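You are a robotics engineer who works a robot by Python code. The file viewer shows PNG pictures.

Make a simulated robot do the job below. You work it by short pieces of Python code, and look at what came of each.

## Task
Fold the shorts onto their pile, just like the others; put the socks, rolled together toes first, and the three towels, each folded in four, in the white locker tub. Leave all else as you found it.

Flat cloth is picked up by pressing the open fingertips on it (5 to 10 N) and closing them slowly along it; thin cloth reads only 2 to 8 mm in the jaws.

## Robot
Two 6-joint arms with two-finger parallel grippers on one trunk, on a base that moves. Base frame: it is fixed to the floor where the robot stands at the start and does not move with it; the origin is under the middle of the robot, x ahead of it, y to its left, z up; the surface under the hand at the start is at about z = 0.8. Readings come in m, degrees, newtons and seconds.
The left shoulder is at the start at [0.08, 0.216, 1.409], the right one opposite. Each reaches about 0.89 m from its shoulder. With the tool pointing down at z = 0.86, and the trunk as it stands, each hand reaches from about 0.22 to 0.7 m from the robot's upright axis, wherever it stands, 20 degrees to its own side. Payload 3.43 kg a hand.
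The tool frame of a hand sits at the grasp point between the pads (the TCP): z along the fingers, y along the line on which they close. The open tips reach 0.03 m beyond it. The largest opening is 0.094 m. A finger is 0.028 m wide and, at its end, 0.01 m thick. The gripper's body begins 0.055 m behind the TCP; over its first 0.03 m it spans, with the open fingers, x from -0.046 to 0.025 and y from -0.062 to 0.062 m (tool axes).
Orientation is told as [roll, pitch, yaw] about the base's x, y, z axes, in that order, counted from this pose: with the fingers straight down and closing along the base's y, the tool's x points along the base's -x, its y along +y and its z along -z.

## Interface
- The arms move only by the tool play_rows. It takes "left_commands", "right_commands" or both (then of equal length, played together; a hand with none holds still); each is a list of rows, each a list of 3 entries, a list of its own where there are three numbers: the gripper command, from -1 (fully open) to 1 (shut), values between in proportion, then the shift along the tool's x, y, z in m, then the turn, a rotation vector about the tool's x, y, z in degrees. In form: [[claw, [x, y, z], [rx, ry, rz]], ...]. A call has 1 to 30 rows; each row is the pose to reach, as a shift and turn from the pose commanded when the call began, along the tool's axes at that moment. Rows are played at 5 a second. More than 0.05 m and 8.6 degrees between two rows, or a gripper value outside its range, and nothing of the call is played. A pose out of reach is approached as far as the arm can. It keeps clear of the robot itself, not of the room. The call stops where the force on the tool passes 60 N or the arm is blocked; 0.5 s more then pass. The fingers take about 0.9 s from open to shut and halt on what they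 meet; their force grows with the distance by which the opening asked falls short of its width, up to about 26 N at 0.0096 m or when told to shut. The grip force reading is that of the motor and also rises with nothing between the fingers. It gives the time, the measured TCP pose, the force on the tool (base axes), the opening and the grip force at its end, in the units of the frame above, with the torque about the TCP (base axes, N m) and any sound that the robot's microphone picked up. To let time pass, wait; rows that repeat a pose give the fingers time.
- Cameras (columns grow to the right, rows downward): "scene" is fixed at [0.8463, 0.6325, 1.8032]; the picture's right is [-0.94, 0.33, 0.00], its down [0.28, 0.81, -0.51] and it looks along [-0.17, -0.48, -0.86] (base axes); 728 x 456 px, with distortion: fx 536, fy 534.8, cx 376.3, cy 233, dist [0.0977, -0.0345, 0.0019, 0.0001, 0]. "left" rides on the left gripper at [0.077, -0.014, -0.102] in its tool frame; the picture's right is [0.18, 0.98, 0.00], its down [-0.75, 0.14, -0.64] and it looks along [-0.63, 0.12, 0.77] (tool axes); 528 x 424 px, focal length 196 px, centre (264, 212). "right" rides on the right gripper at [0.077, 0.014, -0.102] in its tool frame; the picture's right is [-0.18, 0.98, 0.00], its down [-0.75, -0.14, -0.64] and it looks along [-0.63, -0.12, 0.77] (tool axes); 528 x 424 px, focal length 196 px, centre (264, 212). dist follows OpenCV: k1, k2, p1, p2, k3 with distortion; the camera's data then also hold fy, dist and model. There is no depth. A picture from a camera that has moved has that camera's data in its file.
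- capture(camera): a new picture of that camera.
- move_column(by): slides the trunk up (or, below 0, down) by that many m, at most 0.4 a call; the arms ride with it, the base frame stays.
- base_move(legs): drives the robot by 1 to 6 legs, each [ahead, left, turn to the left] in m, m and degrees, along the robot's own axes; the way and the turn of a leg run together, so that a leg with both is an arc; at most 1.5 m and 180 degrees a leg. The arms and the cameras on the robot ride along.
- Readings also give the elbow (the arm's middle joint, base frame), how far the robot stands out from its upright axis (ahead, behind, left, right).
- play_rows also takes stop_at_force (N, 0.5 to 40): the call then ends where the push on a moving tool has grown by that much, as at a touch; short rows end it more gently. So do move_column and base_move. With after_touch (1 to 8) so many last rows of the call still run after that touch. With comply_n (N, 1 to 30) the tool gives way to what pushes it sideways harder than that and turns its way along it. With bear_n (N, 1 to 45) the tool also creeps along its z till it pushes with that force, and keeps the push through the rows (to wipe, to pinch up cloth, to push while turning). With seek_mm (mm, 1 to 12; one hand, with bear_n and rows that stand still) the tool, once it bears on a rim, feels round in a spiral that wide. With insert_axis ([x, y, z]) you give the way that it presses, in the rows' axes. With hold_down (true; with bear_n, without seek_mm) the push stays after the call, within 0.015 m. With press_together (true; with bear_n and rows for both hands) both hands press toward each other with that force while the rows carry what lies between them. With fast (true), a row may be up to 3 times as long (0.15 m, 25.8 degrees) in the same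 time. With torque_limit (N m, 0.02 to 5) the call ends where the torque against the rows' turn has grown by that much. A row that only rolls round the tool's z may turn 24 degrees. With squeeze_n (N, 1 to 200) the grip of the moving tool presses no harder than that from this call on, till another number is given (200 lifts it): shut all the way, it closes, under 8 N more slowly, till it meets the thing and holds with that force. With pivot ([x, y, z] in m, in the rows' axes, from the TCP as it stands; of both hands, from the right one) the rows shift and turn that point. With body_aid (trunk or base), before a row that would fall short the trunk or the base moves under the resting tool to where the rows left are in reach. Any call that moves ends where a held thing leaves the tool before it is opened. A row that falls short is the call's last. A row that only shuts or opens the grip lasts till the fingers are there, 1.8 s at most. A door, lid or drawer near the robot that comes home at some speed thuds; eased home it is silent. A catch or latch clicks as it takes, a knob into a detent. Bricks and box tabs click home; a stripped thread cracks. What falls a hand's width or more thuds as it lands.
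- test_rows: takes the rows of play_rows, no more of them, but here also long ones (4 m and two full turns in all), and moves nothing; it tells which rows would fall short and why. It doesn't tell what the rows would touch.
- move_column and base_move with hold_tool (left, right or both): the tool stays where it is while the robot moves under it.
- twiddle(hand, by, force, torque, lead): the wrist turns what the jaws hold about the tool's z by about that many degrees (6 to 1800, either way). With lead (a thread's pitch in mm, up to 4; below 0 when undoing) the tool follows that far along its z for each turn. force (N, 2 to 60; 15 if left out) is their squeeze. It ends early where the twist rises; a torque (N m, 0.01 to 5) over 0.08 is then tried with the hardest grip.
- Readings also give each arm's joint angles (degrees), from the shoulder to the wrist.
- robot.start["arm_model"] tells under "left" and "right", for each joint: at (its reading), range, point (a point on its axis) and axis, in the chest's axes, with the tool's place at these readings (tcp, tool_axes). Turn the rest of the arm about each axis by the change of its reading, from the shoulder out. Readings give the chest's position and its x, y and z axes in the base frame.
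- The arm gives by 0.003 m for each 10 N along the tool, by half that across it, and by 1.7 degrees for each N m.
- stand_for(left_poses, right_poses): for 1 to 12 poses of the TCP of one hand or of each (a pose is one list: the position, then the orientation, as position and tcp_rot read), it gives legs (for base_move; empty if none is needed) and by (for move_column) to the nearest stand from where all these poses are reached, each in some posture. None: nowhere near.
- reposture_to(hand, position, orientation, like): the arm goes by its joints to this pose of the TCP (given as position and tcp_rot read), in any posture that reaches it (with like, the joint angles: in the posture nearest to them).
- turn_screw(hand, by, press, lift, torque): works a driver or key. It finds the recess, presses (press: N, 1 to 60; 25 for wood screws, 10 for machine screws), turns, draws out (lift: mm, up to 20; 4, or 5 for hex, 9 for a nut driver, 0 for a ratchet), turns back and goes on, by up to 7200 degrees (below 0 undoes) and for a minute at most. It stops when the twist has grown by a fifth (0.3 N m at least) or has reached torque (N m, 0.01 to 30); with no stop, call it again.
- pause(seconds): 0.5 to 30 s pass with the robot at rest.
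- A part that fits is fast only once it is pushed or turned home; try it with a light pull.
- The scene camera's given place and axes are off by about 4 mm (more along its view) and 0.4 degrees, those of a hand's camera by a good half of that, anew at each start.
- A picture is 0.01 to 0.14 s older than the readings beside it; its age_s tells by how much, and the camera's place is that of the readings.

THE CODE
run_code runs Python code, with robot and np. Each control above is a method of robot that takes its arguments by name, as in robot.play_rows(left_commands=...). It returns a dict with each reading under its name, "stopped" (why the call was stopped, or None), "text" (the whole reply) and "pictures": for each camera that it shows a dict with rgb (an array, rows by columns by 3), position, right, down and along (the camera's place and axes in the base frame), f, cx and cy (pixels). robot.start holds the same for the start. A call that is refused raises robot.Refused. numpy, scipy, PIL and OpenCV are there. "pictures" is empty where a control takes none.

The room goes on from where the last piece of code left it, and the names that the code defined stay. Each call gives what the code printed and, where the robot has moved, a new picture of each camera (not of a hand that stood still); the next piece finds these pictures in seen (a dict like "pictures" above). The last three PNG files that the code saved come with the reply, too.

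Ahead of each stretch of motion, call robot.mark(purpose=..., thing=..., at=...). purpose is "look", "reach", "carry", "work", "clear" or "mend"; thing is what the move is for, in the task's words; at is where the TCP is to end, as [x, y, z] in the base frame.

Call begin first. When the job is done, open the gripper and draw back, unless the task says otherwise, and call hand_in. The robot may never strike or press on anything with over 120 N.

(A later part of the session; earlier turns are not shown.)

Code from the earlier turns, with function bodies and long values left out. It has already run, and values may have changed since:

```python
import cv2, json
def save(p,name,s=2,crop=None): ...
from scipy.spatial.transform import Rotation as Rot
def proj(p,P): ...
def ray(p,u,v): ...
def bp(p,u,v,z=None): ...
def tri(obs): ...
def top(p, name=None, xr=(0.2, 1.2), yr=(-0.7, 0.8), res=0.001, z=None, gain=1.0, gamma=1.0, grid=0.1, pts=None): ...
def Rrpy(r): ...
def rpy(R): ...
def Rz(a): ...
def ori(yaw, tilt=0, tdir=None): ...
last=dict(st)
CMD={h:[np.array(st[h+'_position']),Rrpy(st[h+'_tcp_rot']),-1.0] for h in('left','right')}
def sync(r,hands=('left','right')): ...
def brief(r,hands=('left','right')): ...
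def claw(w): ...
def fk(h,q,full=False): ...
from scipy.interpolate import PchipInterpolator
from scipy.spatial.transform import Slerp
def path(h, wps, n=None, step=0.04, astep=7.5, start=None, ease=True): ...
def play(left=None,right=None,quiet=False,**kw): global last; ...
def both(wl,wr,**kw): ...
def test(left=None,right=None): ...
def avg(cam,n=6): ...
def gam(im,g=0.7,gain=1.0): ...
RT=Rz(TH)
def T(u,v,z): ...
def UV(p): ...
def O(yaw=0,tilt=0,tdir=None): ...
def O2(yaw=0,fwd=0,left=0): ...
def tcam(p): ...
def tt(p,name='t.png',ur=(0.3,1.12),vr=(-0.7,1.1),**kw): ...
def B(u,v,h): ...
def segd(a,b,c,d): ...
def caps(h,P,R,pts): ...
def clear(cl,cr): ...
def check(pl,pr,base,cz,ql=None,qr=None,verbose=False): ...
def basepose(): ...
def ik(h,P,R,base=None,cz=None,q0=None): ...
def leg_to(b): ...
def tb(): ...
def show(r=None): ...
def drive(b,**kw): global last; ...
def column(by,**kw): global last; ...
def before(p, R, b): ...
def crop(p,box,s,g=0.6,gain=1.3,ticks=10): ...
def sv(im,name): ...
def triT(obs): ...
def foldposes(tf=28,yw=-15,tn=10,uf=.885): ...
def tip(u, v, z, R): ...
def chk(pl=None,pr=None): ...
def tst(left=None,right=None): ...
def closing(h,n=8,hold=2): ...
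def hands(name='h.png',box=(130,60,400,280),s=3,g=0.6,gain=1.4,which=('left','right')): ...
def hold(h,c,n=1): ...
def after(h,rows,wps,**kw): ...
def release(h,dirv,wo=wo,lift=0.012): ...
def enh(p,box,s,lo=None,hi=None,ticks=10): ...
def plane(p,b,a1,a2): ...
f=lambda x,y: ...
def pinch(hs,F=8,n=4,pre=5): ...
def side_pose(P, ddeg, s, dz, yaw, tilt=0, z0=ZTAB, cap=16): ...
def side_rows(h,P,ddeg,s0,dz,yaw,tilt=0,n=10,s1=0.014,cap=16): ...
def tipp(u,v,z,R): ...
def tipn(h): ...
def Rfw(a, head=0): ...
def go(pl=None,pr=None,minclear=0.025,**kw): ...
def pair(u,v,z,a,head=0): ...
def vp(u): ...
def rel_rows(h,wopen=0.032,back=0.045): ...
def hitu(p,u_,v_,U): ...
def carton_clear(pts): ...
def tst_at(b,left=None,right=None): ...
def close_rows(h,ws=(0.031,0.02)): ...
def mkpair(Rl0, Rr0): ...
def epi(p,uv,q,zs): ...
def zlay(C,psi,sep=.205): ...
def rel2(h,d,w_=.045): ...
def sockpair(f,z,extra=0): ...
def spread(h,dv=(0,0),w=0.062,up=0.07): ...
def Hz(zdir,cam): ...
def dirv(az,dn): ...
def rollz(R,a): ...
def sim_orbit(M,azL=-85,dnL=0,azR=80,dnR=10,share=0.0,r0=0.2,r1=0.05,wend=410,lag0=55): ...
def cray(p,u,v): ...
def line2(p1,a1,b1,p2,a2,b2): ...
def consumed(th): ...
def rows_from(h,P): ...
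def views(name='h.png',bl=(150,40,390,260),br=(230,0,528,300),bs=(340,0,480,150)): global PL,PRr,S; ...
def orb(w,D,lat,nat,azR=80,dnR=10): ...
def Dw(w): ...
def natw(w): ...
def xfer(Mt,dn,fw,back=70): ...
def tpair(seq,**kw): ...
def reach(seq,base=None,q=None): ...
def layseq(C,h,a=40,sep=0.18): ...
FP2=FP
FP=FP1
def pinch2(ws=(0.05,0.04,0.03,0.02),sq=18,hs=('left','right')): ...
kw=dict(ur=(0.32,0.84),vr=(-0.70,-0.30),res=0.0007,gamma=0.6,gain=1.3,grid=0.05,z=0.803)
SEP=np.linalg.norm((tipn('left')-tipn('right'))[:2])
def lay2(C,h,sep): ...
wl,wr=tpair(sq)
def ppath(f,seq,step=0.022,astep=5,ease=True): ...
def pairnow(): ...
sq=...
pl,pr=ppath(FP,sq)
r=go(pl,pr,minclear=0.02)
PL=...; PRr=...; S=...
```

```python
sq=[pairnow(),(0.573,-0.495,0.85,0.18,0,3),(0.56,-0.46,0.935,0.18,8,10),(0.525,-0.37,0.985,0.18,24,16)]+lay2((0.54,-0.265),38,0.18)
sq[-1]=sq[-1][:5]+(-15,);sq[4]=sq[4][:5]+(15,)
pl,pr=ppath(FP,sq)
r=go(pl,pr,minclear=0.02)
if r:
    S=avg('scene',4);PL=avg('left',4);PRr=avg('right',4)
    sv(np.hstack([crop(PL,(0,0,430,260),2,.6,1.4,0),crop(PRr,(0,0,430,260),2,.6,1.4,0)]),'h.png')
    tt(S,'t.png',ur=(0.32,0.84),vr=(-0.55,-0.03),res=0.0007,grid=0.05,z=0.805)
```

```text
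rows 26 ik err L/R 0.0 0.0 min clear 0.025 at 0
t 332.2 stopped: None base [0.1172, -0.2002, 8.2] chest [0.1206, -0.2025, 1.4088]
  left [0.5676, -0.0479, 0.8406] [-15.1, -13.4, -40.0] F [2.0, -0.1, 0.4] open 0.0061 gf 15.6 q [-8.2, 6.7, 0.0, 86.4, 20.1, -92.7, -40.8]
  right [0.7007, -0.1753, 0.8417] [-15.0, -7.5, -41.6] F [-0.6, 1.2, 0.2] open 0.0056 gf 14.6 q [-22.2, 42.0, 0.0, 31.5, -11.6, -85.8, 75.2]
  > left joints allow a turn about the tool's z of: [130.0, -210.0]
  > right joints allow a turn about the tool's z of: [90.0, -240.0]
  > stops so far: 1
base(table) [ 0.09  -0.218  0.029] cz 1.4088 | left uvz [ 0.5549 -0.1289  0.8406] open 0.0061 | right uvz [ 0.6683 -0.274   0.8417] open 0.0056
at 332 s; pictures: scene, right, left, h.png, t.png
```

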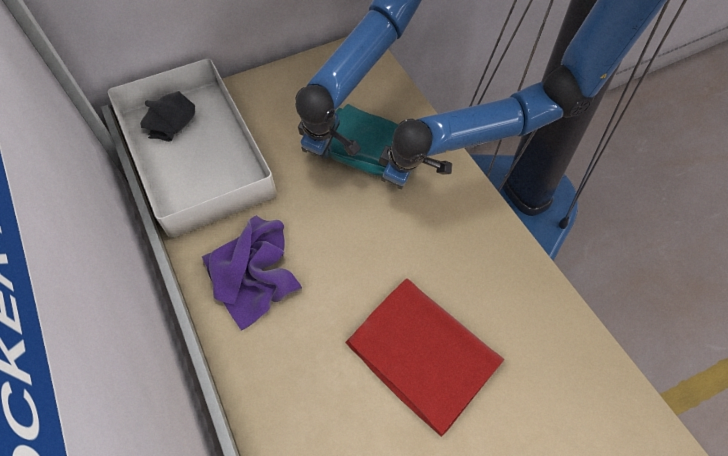

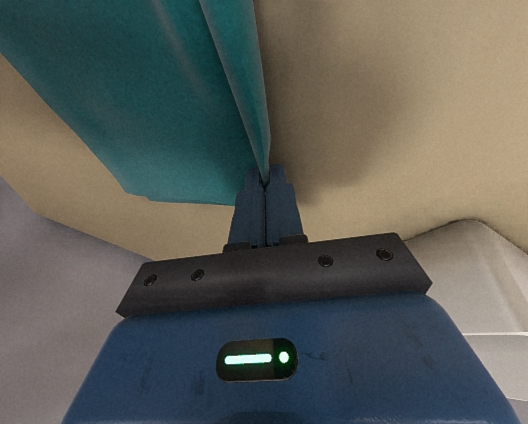

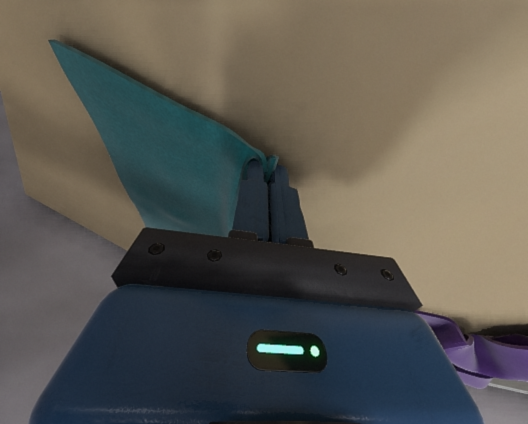

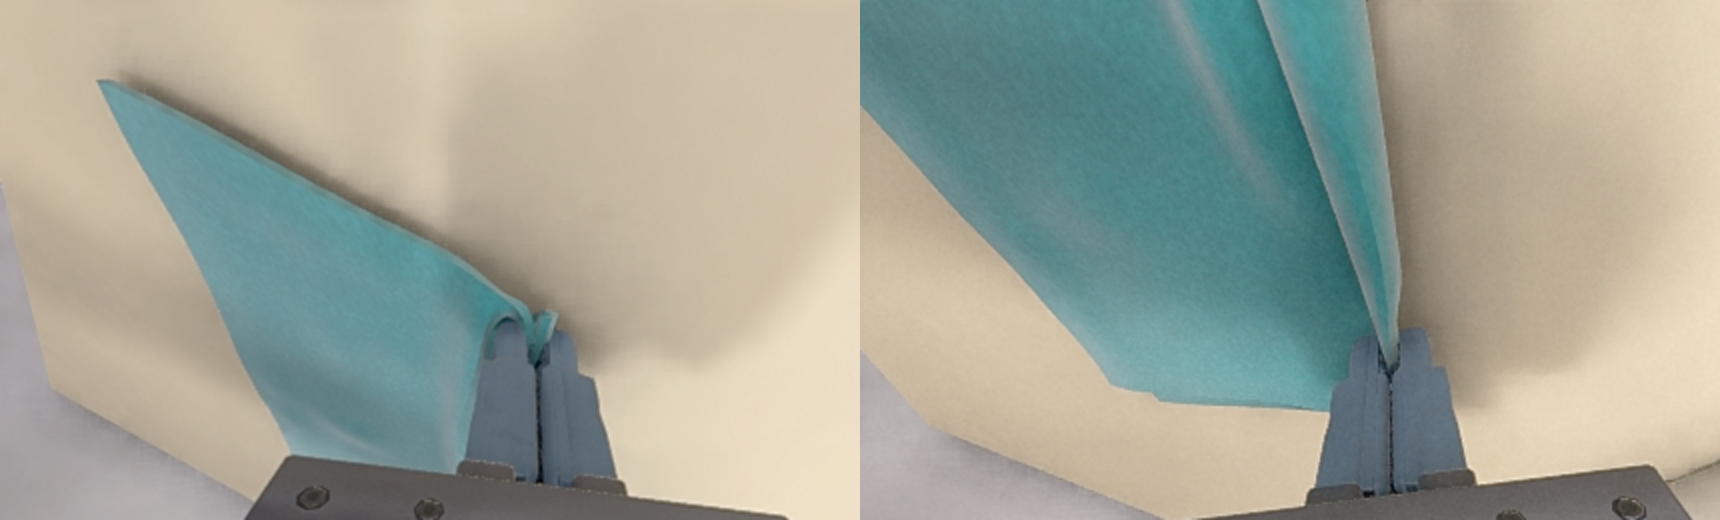

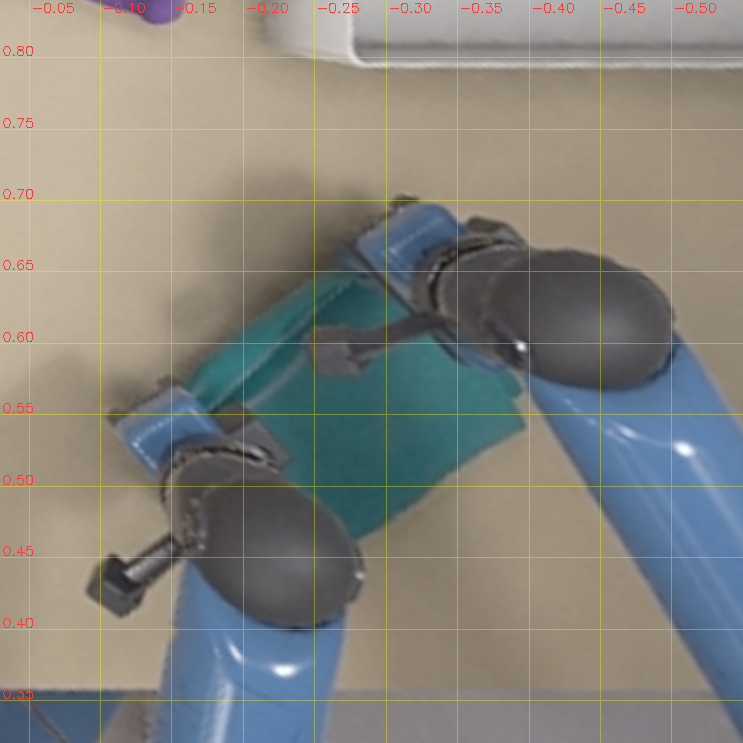

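```python
e=np.array(sq[-1]);d=np.array([np.cos(np.radians(38)),np.sin(np.radians(38))])
rs=[(0.003,0.814,-14,.016),(0.009,0.813,-12,.028),(0.018,0.812,-9,.036),(0.028,0.813,-5,.036),(0.038,0.816,-2,.036),(0.045,0.824,0,.036),(0.046,0.845,2,.04),(0.04,0.875,4,.045),(0.03,0.90,5,.05)]
pl=[];pr=[]
for x,z,a,w in rs:
    A_,B_=FP(*(e[:2]+d*x),z,0.18,38,a);pl.append((A_[0],A_[1],claw(w)));pr.append((B_[0],B_[1],claw(w)))
robot.mark(purpose='clear',thing='teal towel',at=list(pr[-1][0]))
r=go(pl,pr,minclear=0.02)
if r:
    S=avg('scene',4);PL=avg('left',4);PRr=avg('right',4)
    kw=dict(ur=(0.35,0.77),vr=(-0.47,-0.05),res=0.00065,gamma=0.6,gain=1.3,grid=0.05,z=0.806)
    sv(np.hstack([tt(p,None,**kw) for p in(PL,PRr,S)]),'h.png')
```

```text
rows 9 ik err L/R 0.0 0.0 min clear 0.025 at 0
t 334.5 stopped: None base [0.1171, -0.2003, 8.2] chest [0.12, -0.203, 1.4088]
  left [0.5811, -0.0341, 0.9256] [5.3, -13.6, -44.8] F [1.5, -0.1, 0.4] open 0.0502 gf 0.0 q [-13.8, 3.1, 0.0, 107.1, 4.5, -96.3, -37.6]
  right [0.7141, -0.1624, 0.9267] [5.0, -7.7, -44.3] F [0.4, 1.0, -0.5] open 0.0505 gf 0.1 q [-20.6, 26.9, 0.0, 74.5, -5.9, -94.4, 72.0]
  > left joints allow a turn about the tool's z of: [130.0, -210.0]
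  > right joints allow a turn about the tool's z of: [100.0, -240.0]
  > stops so far: 1
base(table) [ 0.09  -0.218  0.029] cz 1.4088 | left uvz [ 0.5702 -0.1171  0.9256] open 0.0502 | right uvz [ 0.6834 -0.2632  0.9267] open 0.0505
at 334 s; pictures: scene, right, left, h.png
```

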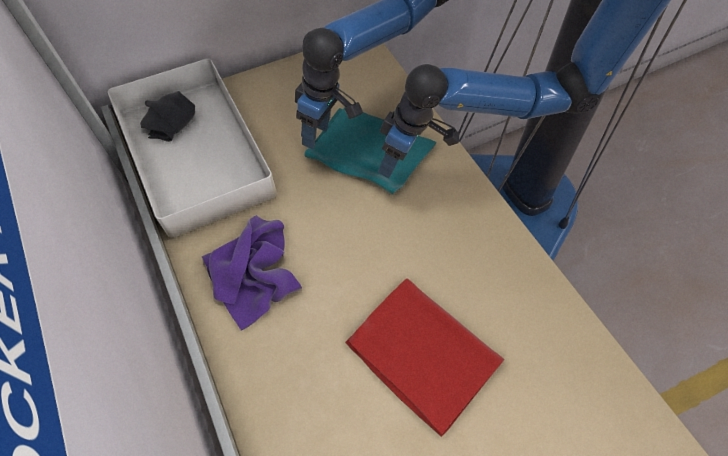

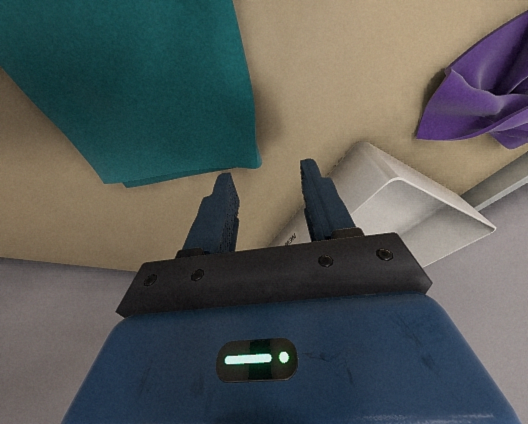

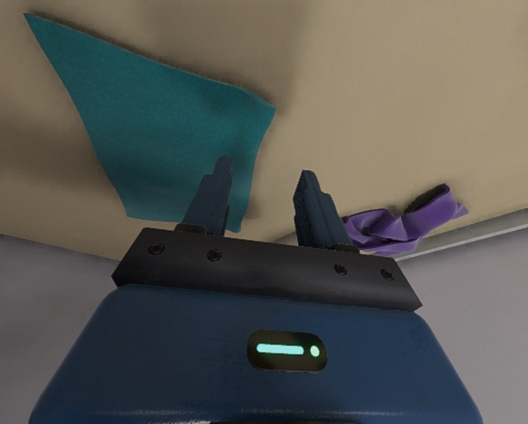

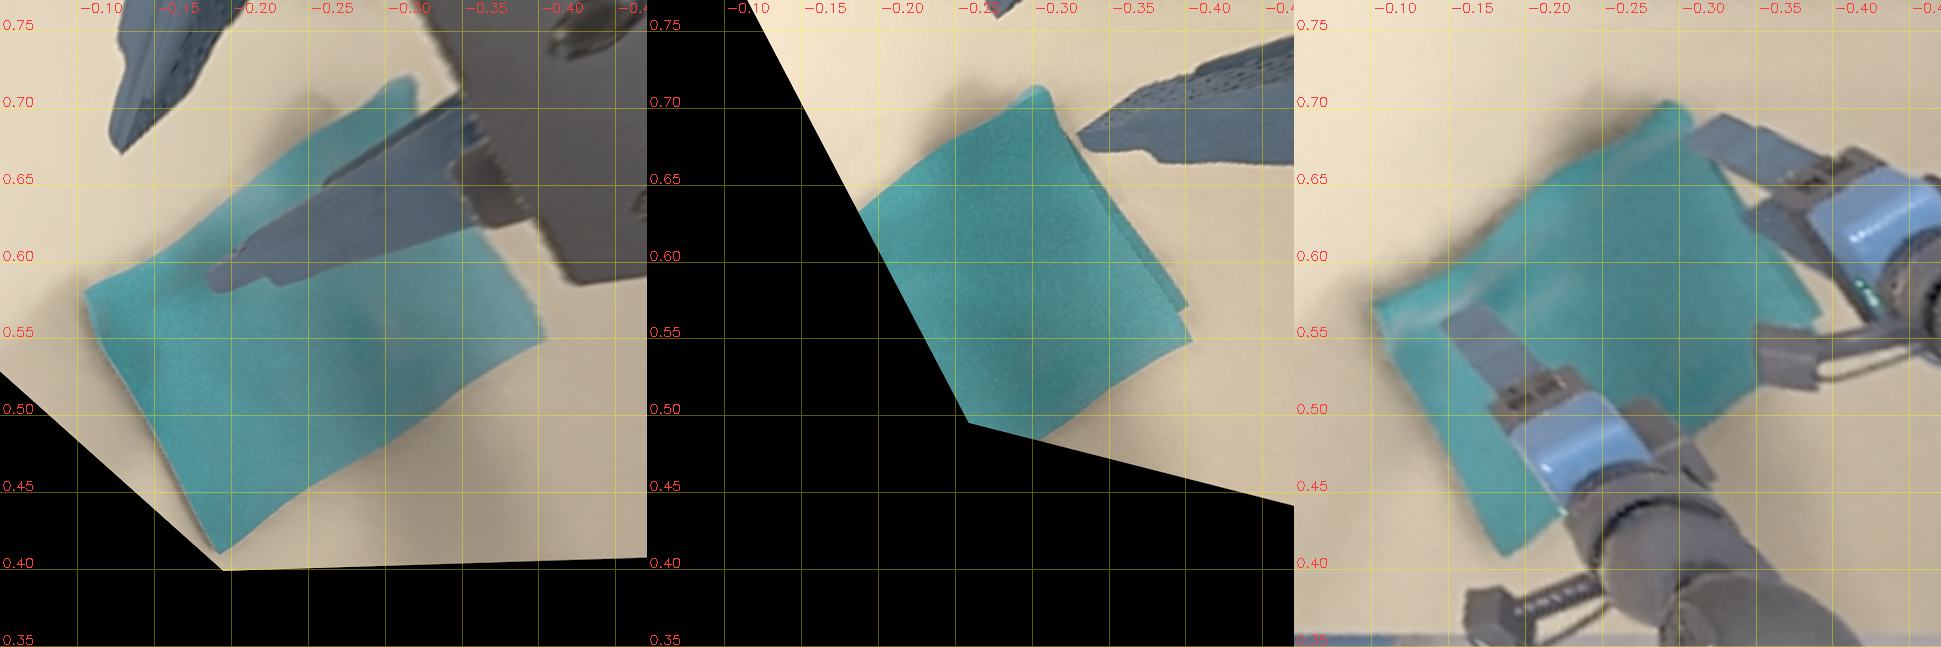

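```python
FP=FP2
a,b=FP(0.559,-0.258,0.858,0.143,-60,0);W=claw(0.066)
pl,pr=both([(a[0],a[1],W)],[(b[0],b[1],W)],step=0.03,astep=7.8)
robot.mark(purpose='reach',thing='teal towel',at=list(FP(0.559,-0.258,0.81,0.143,-60,0)[1][0]))
r=go(pl,pr,minclear=0.02)
def ttr(p,C,ang,half=(0.14,0.17),res=0.0005,z=0.806,gamma=0.6,gain=1.3,grid=0.02):
    # top view turned so that direction ang is up, centred on C
    d=np.array([np.cos(np.radians(ang)),np.sin(np.radians(ang))]);n=np.array([-d[1],d[0]])
    xs=np.arange(half[0],-half[0],-res);ys=np.arange(half[1],-half[1],-res);Y,X=np.meshgrid(ys,xs)
    U=np.array(C)+X[...,None]*d+Y[...,None]*n;P=np.concatenate([U,np.full(X.shape+(1,),z)],-1)@RT.T
    x,y=proj(p,P);im=cv2.remap(np.ascontiguousarray(p['rgb']),x.astype(np.float32),y.astype(np.float32),cv2.INTER_CUBIC)
    im=np.ascontiguousarray(gam(im,gamma,gain));ov=im.copy()
    for k in range(-20,21):
        r_=int(round((half[0]-k*grid)/res));c_=int(round((half[1]-k*grid)/res));col=(255,0,0) if k==0 else (255,255,0)
        cv2.line(ov,(0,r_),(im.shape[1],r_),col,1);cv2.line(ov,(c_,0),(c_,im.shape[0]),col,1)
    im=cv2.addWeighted(ov,0.3,im,0.7,0)
    for k in range(-20,21,2):
        r_=int(round((half[0]-k*grid)/res));c_=int(round((half[1]-k*grid)/res))
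        cv2.putText(im,'%d'%round(k*grid*100),(2,r_+4),0,0.4,(255,60,60),1);cv2.putText(im,'%d'%round(k*grid*100),(c_-6,12),0,0.4,(255,60,60),1)
    return im
if r:
    S=avg('scene',4);PL=avg('left',4);PRr=avg('right',4)
    sv(np.hstack([ttr(p,(0.559,-0.258),30,half=(0.13,0.16)) for p in(PL,PRr,S)]),'h.png')
```

```text
rows 14 ik err L/R 0.0 0.0 min clear 0.012 at 1
NOT PLAYED: clearance
at 334 s; pictures: scene
```

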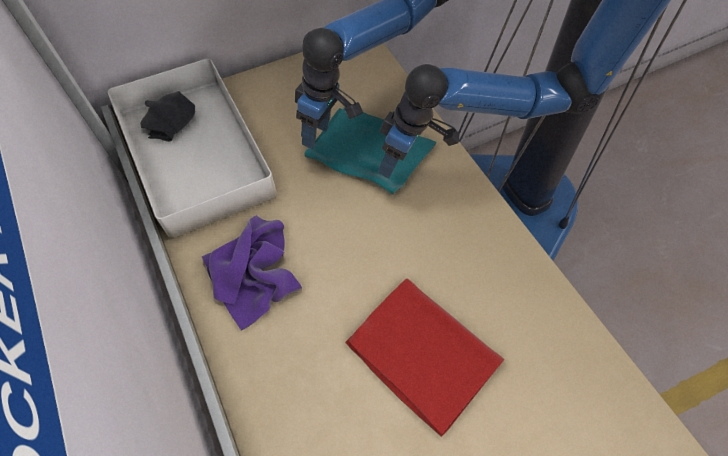

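```python
def mid(h,R,f=.5): return Slerp([0,1],Rot.from_matrix([CMD[h][1],R]))(f).as_matrix()
pl,pr=both([(T(0.61,-0.135,0.915),mid('left',a[1]),W),(a[0],a[1],W)],[(T(0.60,-0.335,0.915),mid('right',b[1]),W),(b[0],b[1],W)],step=0.03,astep=7.8)
r=go(pl,pr,minclear=0.02)
if r:
    S=avg('scene',4);PL=avg('left',4);PRr=avg('right',4)
    sv(np.hstack([ttr(p,(0.559,-0.258),30,half=(0.13,0.16)) for p in(PL,PRr,S)]),'h.png')
```

```text
rows 14 ik err L/R 0.0 0.0 min clear 0.031 at 0
t 337.8 stopped: None base [0.1171, -0.2002, 8.2] chest [0.1203, -0.2032, 1.4088]
  left [0.6495, -0.1275, 0.8834] [0.1, -10.1, -141.8] F [1.2, 0.2, 0.7] open 0.0661 gf 0.1 q [-22.3, 28.6, 0.0, 63.9, 8.1, -98.6, -127.1]
  right [0.531, -0.2241, 0.8854] [0.3, -9.9, 38.1] F [1.3, 0.0, 0.7] open 0.0658 gf 0.1 q [-21.8, -6.0, 0.0, 110.3, 1.6, -94.6, -7.8]
  > left joints allow a turn about the tool's z of: [40.0, -300.0]
  > right joints allow a turn about the tool's z of: [180.0, -160.0]
  > stops so far: 1
base(table) [ 0.09  -0.218  0.029] cz 1.4088 | left uvz [ 0.6245 -0.2194  0.8834] open 0.0661 | right uvz [ 0.4933 -0.298   0.8854] open 0.0658
at 338 s; pictures: scene, right, left, h.png
```

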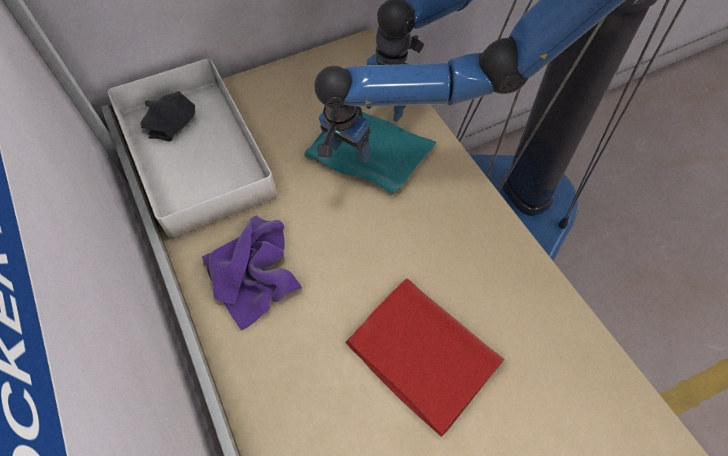

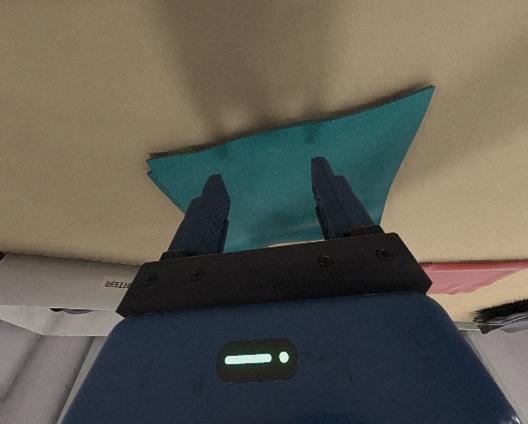

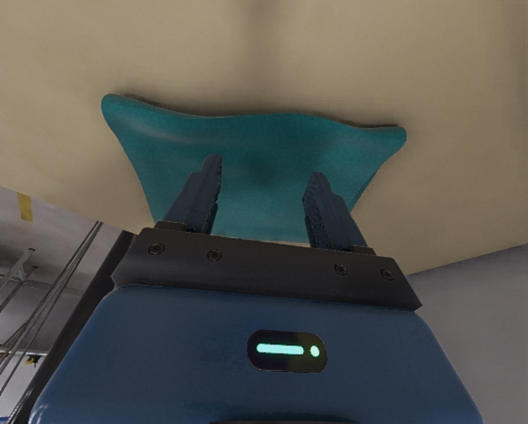

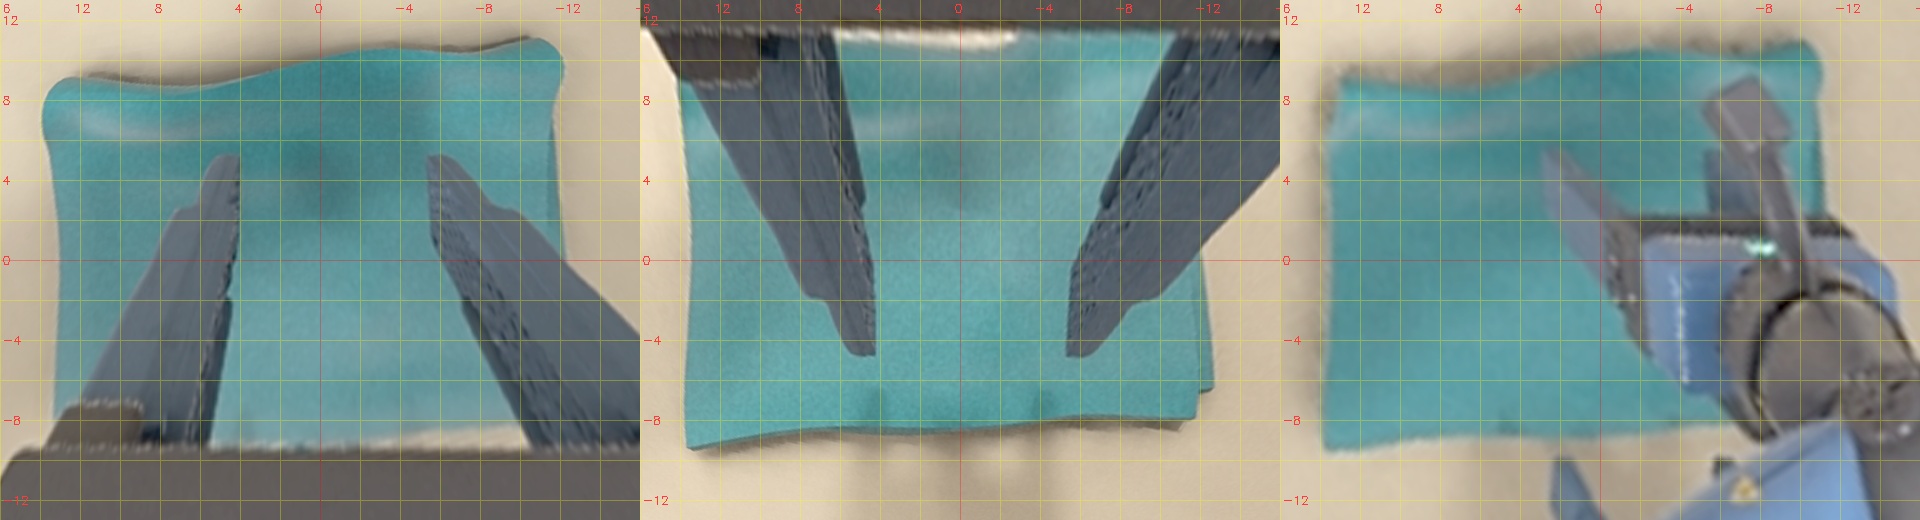

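```python
def loc(C,ang,x,y):
    d=np.array([np.cos(np.radians(ang)),np.sin(np.radians(ang))]);return np.array(C)+d*x+np.array([-d[1],d[0]])*y
Rl_,Rr_=CMD['left'][1],CMD['right'][1]
A_=loc((0.559,-0.258),30,0.078,0.0045);B_=loc((0.559,-0.258),30,-0.067,0.004)
pl,pr=both([(tip(*A_,0.809,Rl_),Rl_,W)],[(tip(*B_,0.808,Rr_),Rr_,W)],step=0.016)
robot.mark(purpose='reach',thing='teal towel',at=list(pr[-1][0]))
r=go(pl,pr,minclear=0.02)
if r:
    pinch2(ws=(0.056,0.046,0.036,0.026,0.018),sq=20)
    S=avg('scene',4);PL=avg('left',4);PRr=avg('right',4)
    sv(np.hstack([crop(PL,(160,80,380,230),4,.6,1.4,0),crop(PRr,(160,80,380,230),4,.6,1.4,0)]),'h.png')
```

```text
rows 4 ik err L/R 0.0 0.0 min clear 0.068 at 0
t 339.1 stopped: None base [0.1171, -0.2003, 8.2] chest [0.119, -0.2033, 1.4089]
  left [0.6518, -0.1199, 0.8383] [0.3, -10.0, -141.8] F [2.6, 0.5, 4.3] open 0.0663 gf 0.1 q [-21.3, 30.2, 0.0, 52.9, 8.0, -89.3, -129.2]
  right [0.5311, -0.2182, 0.8385] [0.2, -10.0, 38.1] F [0.2, -0.6, 3.7] open 0.0658 gf 0.1 q [-22.7, -5.8, 0.0, 101.7, 1.5, -86.0, -7.2]
  > left joints allow a turn about the tool's z of: [40.0, -300.0]
  > right joints allow a turn about the tool's z of: [180.0, -160.0]
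  > stops so far: 1
base(table) [ 0.089 -0.218  0.024] cz 1.4089 | left uvz [ 0.6279 -0.2122  0.8383] open 0.0663 | right uvz [ 0.4943 -0.2922  0.8385] open 0.0658
contact [('left', array([ 0.6235, -0.2149,  0.8061]), [2.0, 0.8, 6.7]), ('right', array([ 0.4989, -0.2892,  0.8058]), [-0.3, -2.3, 6.4])]
t 344.4 stopped: None base [0.1171, -0.2002, 8.2] chest [0.1187, -0.2032, 1.4088]
  left [0.6517, -0.1196, 0.8375] [-0.1, -10.0, -141.6] F [0.2, 0.2, 6.7] open 0.0092 gf 22.7 q [-21.4, 30.5, 0.0, 52.3, 7.8, -89.2, -129.0]
  right [0.5318, -0.2172, 0.8371] [0.5, -10.0, 38.0] F [0.0, -2.1, 8.0] open 0.0139 gf 17.6 q [-22.6, -5.6, 0.0, 101.2, 1.7, -85.8, -7.2]
  > left joints allow a turn about the tool's z of: [40.0, -300.0]
  > right joints allow a turn about the tool's z of: [180.0, -160.0]
  > stops so far: 1
base(table) [ 0.088 -0.218  0.029] cz 1.4088 | left uvz [ 0.6278 -0.2119  0.8375] open 0.0092 | right uvz [ 0.4951 -0.2913  0.8371] open 0.0139
at 345 s; pictures: scene, right, left, h.png
```

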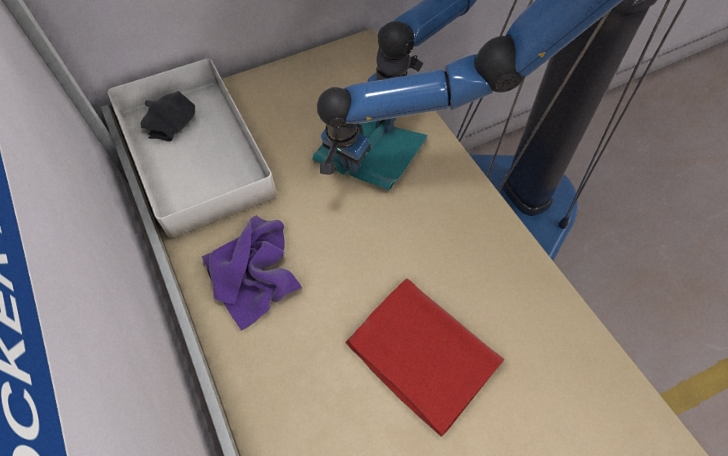

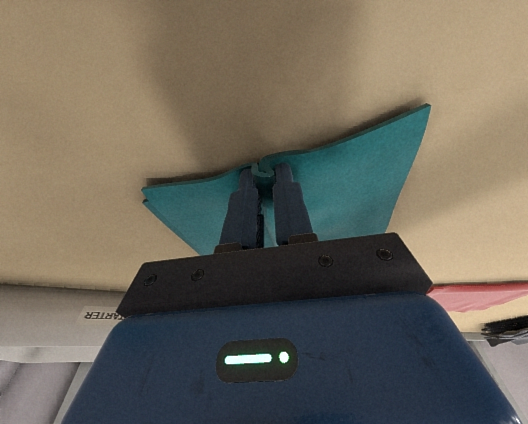

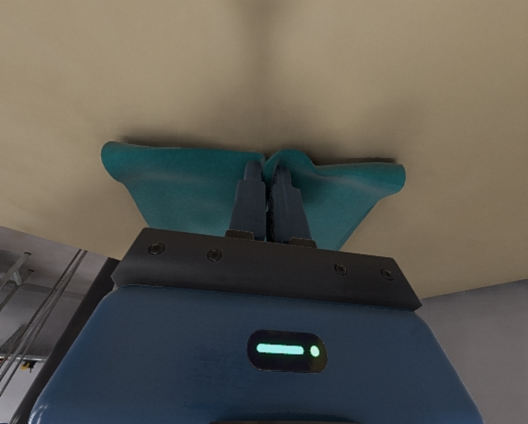

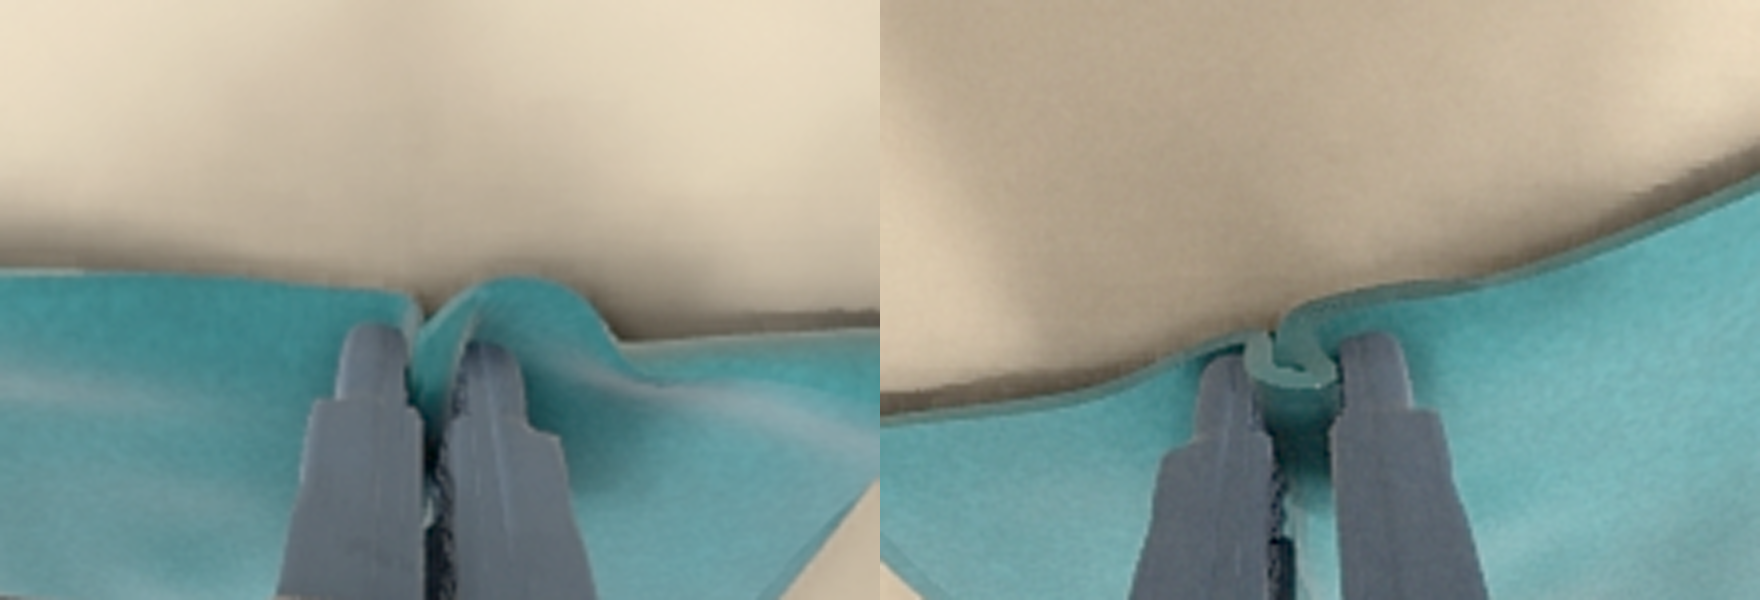

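```python
s0_=pairnow();print(np.round(s0_,3));SEP=s0_[3]
sq=[s0_,(0.563,-0.254,0.86,SEP,-58,3),(0.60,-0.27,0.945,SEP,-38,14),(0.72,-0.305,1.02,SEP,-10,27),(0.85,-0.325,1.035,SEP,0,33)]
pl,pr=ppath(FP,sq,step=0.028,astep=6)
robot.mark(purpose='carry',thing='teal towel',at=list(FP(0.93,-0.35,0.818,SEP,0,25)[1][0]))
r=go(pl,pr,minclear=0.02)
if r:
    S=avg('scene',4);PL=avg('left',4);PRr=avg('right',4)
    sv(np.hstack([crop(PL,(120,0,420,250),2.5,.6,1.4,0),crop(PRr,(120,0,420,250),2.5,.6,1.4,0)]),'h.png')
```

```text
[  0.561  -0.251   0.808   0.144 -59.132   0.   ]
rows 17 ik err L/R 0.0 0.0 min clear 0.069 at 0
t 348.6 stopped: None base [0.1171, -0.2002, 8.2] chest [0.12, -0.203, 1.4088]
  left [0.8603, -0.1265, 1.0566] [33.4, -8.3, -87.3] F [1.2, 0.3, -0.1] open 0.0082 gf 21.0 q [-20.9, 43.7, 0.0, 62.5, -1.7, -72.0, -72.2]
  right [0.883, -0.2767, 1.0575] [-33.4, -8.2, 104.0] F [1.0, 2.0, -0.2] open 0.0111 gf 26.0 q [0.3, 36.8, 0.0, 75.5, 10.3, -79.5, -92.5]
  > left joints allow a turn about the tool's z of: [100.0, -240.0]
  > right joints allow a turn about the tool's z of: [260.0, -80.0]
  > stops so far: 1
base(table) [ 0.09  -0.218  0.029] cz 1.4088 | left uvz [ 0.8332 -0.2486  1.0566] open 0.0082 | right uvz [ 0.8342 -0.4005  1.0575] open 0.0111
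at 351 s; pictures: scene, right, left, h.png
```

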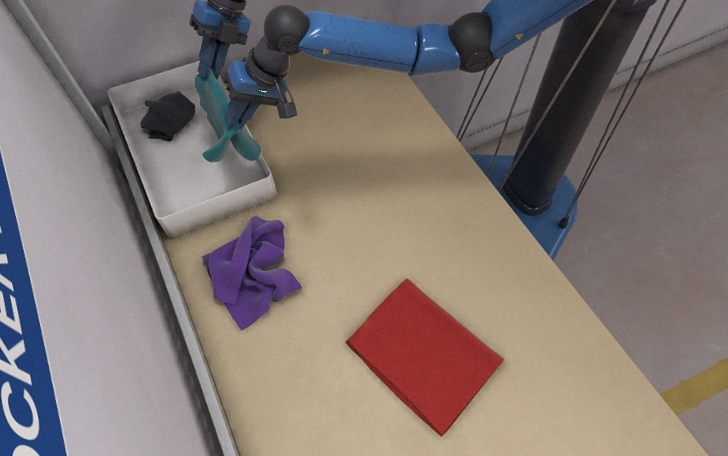

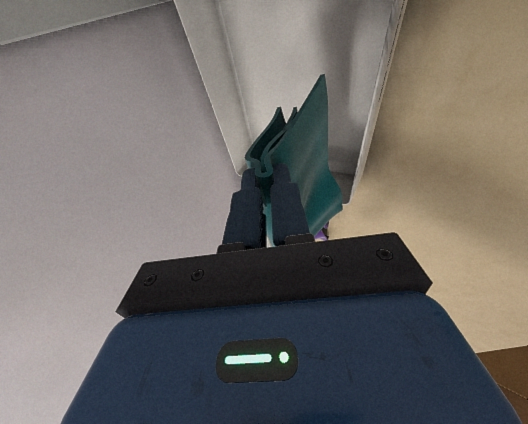

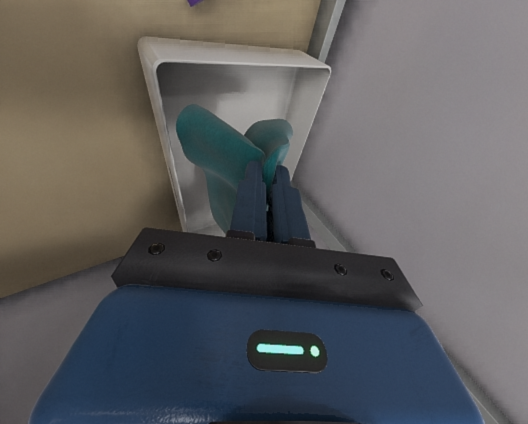

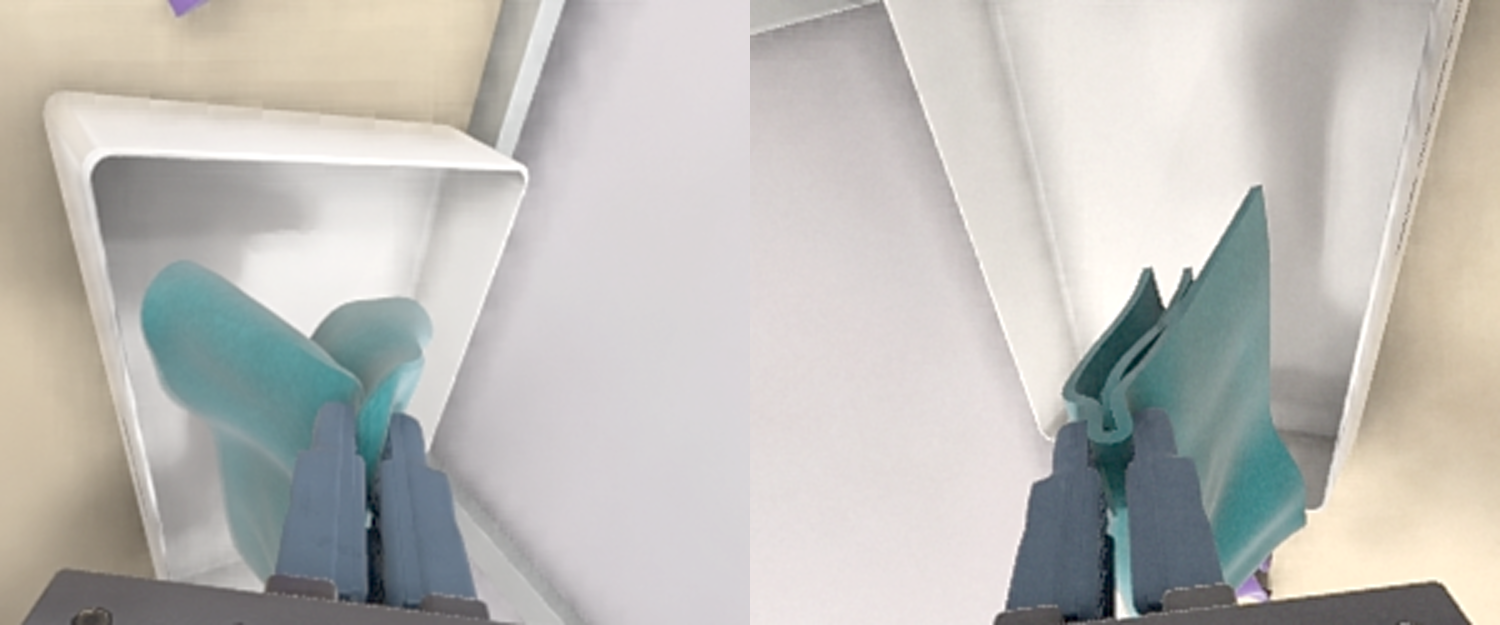

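```python
drive(B(0.218,-0.243,0))
column(-0.10)
print(np.round(pairnow(),3))
S=avg('scene',4);PL=avg('left',4);PRr=avg('right',4)
sv(np.hstack([crop(PL,(120,0,420,250),2.5,.6,1.4,20),crop(PRr,(120,0,420,250),2.5,.6,1.4,20)]),'h.png')
```

```text
t 352.8 stopped: None base [0.2484, -0.2055, 8.5] chest [0.2494, -0.2089, 1.4088]
  left [0.9898, -0.1324, 1.0571] [33.4, -8.3, -87.3] F [0.0, 0.4, -0.4] open 0.0082 gf 20.7 q [-20.9, 43.7, 0.0, 62.6, -1.7, -72.0, -72.2]
  right [1.0124, -0.2825, 1.0581] [-33.4, -8.2, 104.0] F [0.7, 0.8, -0.7] open 0.0111 gf 25.8 q [0.3, 36.8, 0.0, 75.6, 10.3, -79.6, -92.4]
  > stops so far: 1
base(table) [ 0.217 -0.243  0.029] cz 1.4088 | left uvz [ 0.9606 -0.2731  1.0571] open 0.0082 | right uvz [ 0.9614 -0.4248  1.0581] open 0.0111
t 354.8 stopped: None base [0.2488, -0.2055, 8.5] chest [0.2507, -0.209, 1.3092]
  left [0.9912, -0.1322, 0.9575] [33.4, -8.3, -87.3] F [1.9, 0.1, -0.1] open 0.0082 gf 20.3 q [-20.8, 43.8, 0.0, 62.6, -1.7, -72.1, -72.2]
  right [1.0138, -0.2826, 0.9586] [-33.4, -8.2, 104.0] F [1.2, 1.7, -0.3] open 0.0111 gf 26.1 q [0.3, 36.9, 0.0, 75.5, 10.3, -79.6, -92.4]
  > stops so far: 1
base(table) [ 0.218 -0.243  0.024] cz 1.3092 | left uvz [ 0.962  -0.2731  0.9575] open 0.0082 | right uvz [ 0.9628 -0.4251  0.9586] open 0.0111
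[ 0.978 -0.349  0.933  0.142  0.283  0.   ]
at 356 s; pictures: scene, right, left, h.png
```

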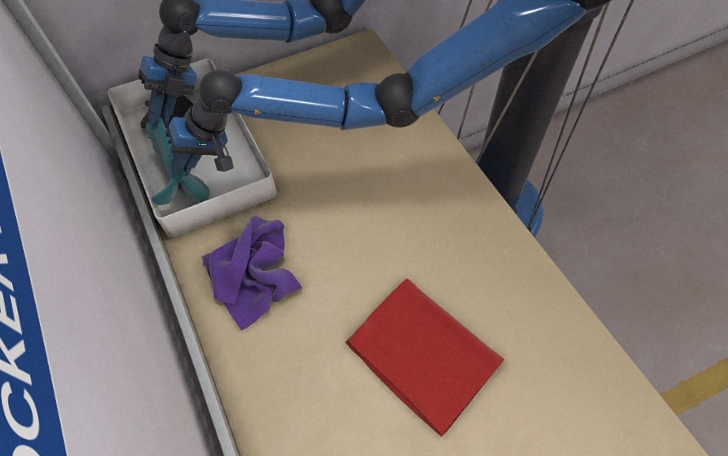

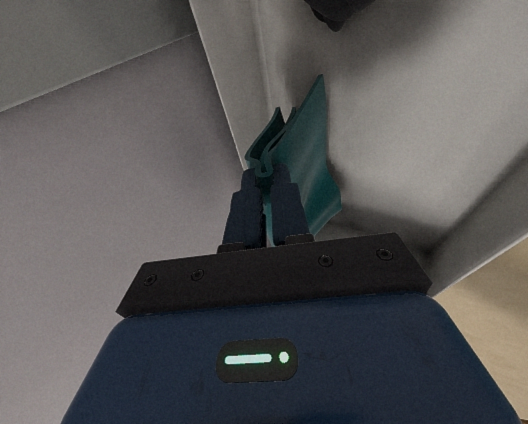

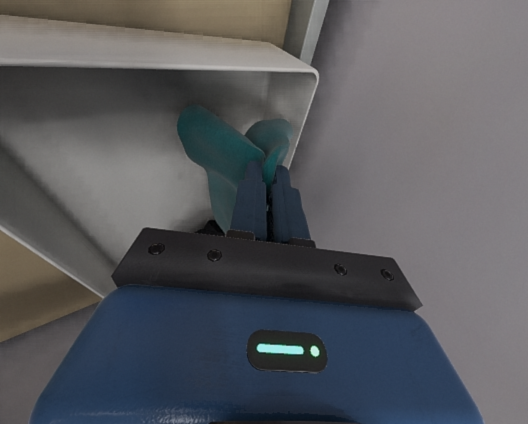

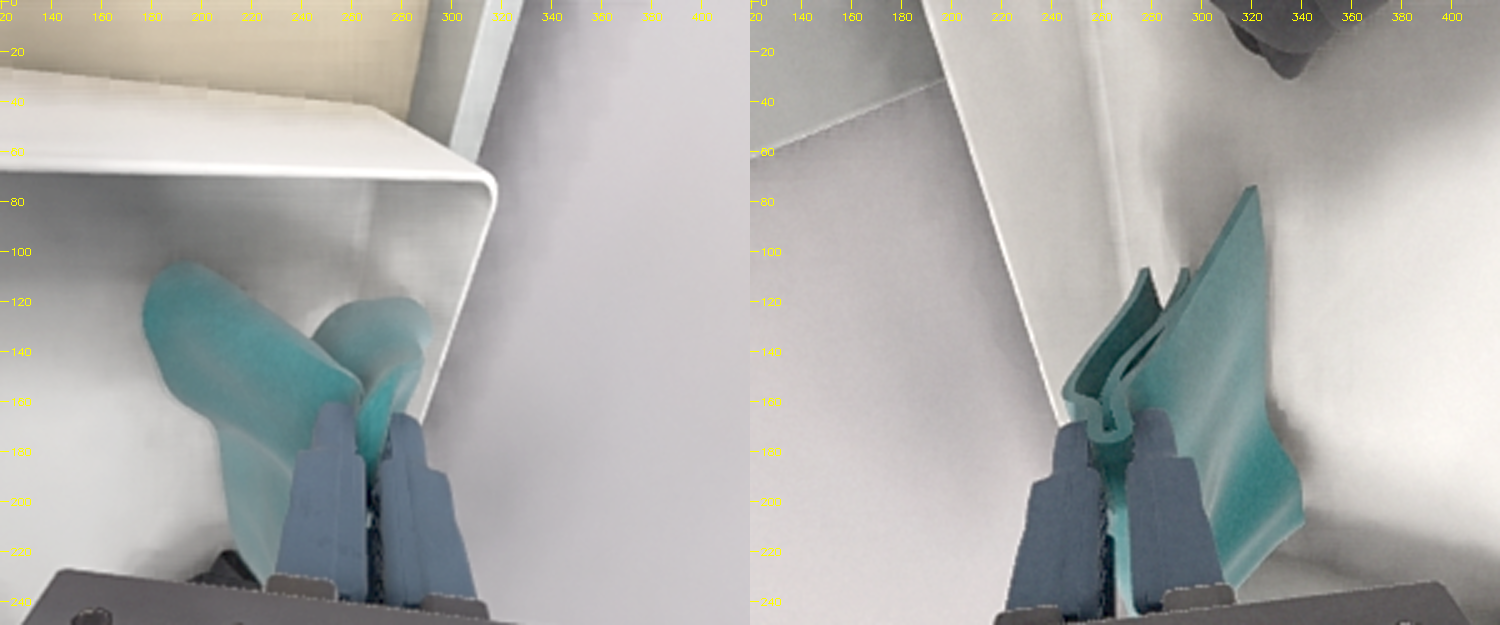

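```python
print('near closed',triT([(PL,186,110),(S,203,198)]),triT([(PL,182,120),(PRr,339,205)]))
print('far closed',triT([(PL,275,122),(S,156,201)]))
for zz in(0.81,0.83,0.85): print(zz,UV(bp(PRr,321,75,zz)).round(3),UV(bp(PRr,278,108,zz)).round(3))
print(tipn('left'),tipn('right'))
im=crop(S,(125,100,235,225),7,.6,1.3,10);sv(im,'h.png')
```

```text
near closed (array([ 0.9548, -0.2766,  0.8172]), [0.001, 0.001]) (array([ 0.9471, -0.2856,  0.8193]), [0.0029, 0.0029])
far closed (array([ 1.041 , -0.2804,  0.8549]), [0.002, 0.002])
0.81 [ 0.983 -0.45   0.81 ] [ 1.035 -0.416  0.81 ]
0.83 [ 0.975 -0.457  0.83 ] [ 1.023 -0.426  0.83 ]
0.85 [ 0.968 -0.463  0.85 ] [ 1.01  -0.436  0.85 ]
[ 0.9781 -0.2783  0.9327] [ 0.9788 -0.4199  0.9338]
at 356 s; pictures: h.png
```

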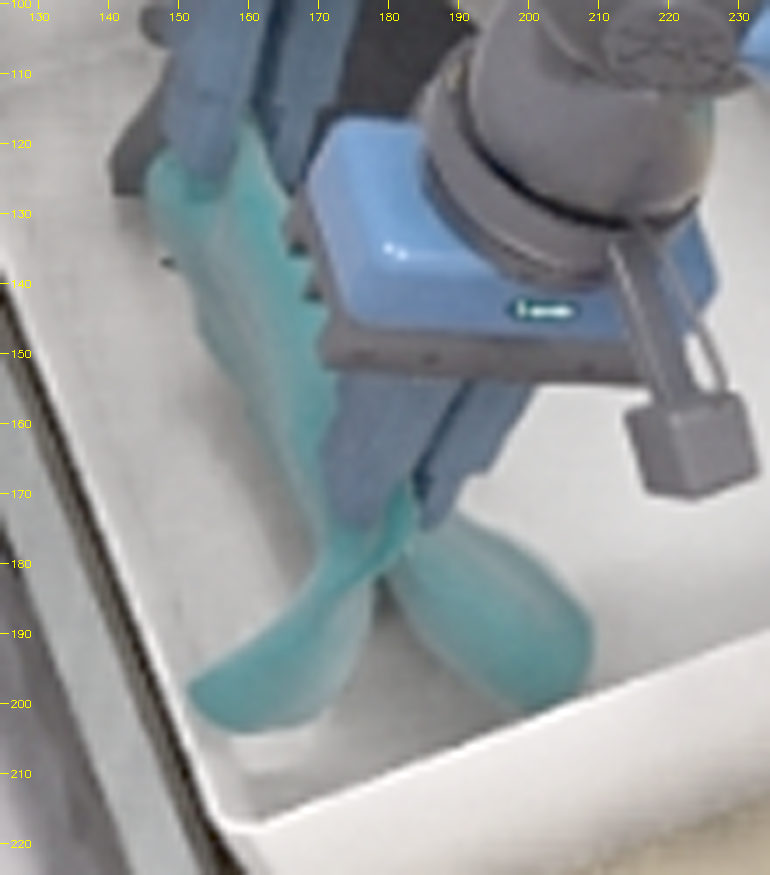

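```python
def rimclear(rows):
    # least distance of the gripper body and open fingers from the tub's near wall and left wall
    out=[]
    for p,R,c in rows:
        w=(1-c)/2*0.094
        pts=[[x,y,z] for x in np.linspace(-0.046,0.025,4) for y in(-0.062,0,0.062) for z in np.linspace(-0.055,-0.11,8)]
        pts+=[[x,s*(w/2+0.02),z] for x in(-.014,.014) for s in(-1,1) for z in np.linspace(-0.055,0.03,8)]
        Q=(np.array(p)+np.array(pts)@R.T)@RT
        dz=np.maximum(Q[:,2]-0.882,0)
        out.append(min(np.hypot(np.maximum(np.abs(Q[:,0]-0.81)-0.003,0),dz).min(),np.hypot(np.maximum(np.abs(Q[:,1]+0.222)-0.004,0),dz).min(),np.hypot(np.maximum(np.abs(Q[:,0]-1.053)-0.003,0),dz).min()))
    return np.round(out,3)
s0_=pairnow()[:5]+(33,);V=-0.352
sq=[s0_,(0.983,V,0.917,SEP,0,42),(0.945,V,0.903,SEP,0,45),(0.905,V,0.885,SEP,0,42),(0.912,V,0.85,SEP,0,30),(0.926,V,0.823,SEP,0,24)]
pl,pr=ppath(FP,sq,step=0.012,astep=3.5)
print(rimclear(pl),rimclear(pr))
robot.mark(purpose='carry',thing='teal towel',at=list(pr[-1][0]))
r=go(pl,pr,minclear=0.02) if min(rimclear(pl).min(),rimclear(pr).min())>0.008 else None
if r:
    S=avg('scene',4);PL=avg('left',4);PRr=avg('right',4)
    sv(np.hstack([crop(PL,(170,60,470,280),2.8,.6,1.4,20),crop(PRr,(60,60,360,280),2.8,.6,1.4,20)]),'h.png')
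```

```text
[0.051 0.048 0.045 0.043 0.042 0.039 0.034 0.028 0.023 0.019 0.014 0.01  0.008 0.01  0.013 0.012] [0.076 0.072 0.069 0.07  0.067 0.053 0.039 0.028 0.023 0.019 0.014 0.01  0.008 0.01  0.014 0.017]
at 356 s; pictures: none, as the robot has not moved
```

```python
sq=[s0_,(0.983,V,0.917,SEP,0,42),(0.945,V,0.903,SEP,0,45),(0.908,V,0.887,SEP,0,42),(0.919,V,0.852,SEP,0,29),(0.928,V,0.823,SEP,0,23)]
pl,pr=ppath(FP,sq,step=0.012,astep=3.5)
print(rimclear(pl),rimclear(pr))
r=go(pl,pr,minclear=0.02) if min(rimclear(pl).min(),rimclear(pr).min())>0.009 else None
if r:
    S=avg('scene',4);PL=avg('left',4);PRr=avg('right',4)
    sv(np.hstack([crop(PL,(170,60,470,280),2.8,.6,1.4,20),crop(PRr,(60,60,360,280),2.8,.6,1.4,20)]),'h.png')
```

```text
[0.051 0.048 0.045 0.043 0.042 0.039 0.034 0.029 0.024 0.02  0.017 0.016 0.016 0.015 0.014 0.012] [0.076 0.072 0.069 0.069 0.068 0.053 0.04  0.029 0.024 0.02  0.017 0.016 0.016 0.018 0.019 0.021]
rows 16 ik err L/R 0.0 0.0 min clear 0.067 at 0
t 360.0 stopped: None base [0.2486, -0.2055, 8.5] chest [0.248, -0.2088, 1.3093]
  left [0.9444, -0.1416, 0.8525] [23.7, -9.6, -85.7] F [-1.2, -1.0, 4.5] open 0.0078 gf 20.6 q [-21.5, 39.6, 0.0, 54.0, 1.5, -68.3, -70.7]
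  right [0.9669, -0.293, 0.8556] [-23.7, -9.3, 102.1] F [-1.6, 2.2, 11.1] open 0.0097 gf 18.5 q [0.7, 31.2, 0.0, 69.2, 10.6, -77.4, -92.8]
  > left joints allow a turn about the tool's z of: [100.0, -240.0]
  > right joints allow a turn about the tool's z of: [260.0, -80.0]
  > stops so far: 1
base(table) [ 0.215 -0.242  0.024] cz 1.3093 | left uvz [ 0.9143 -0.2756  0.8525] open 0.0078 | right uvz [ 0.9149 -0.4287  0.8556] open 0.0097
at 360 s; pictures: scene, right, left, h.png
```

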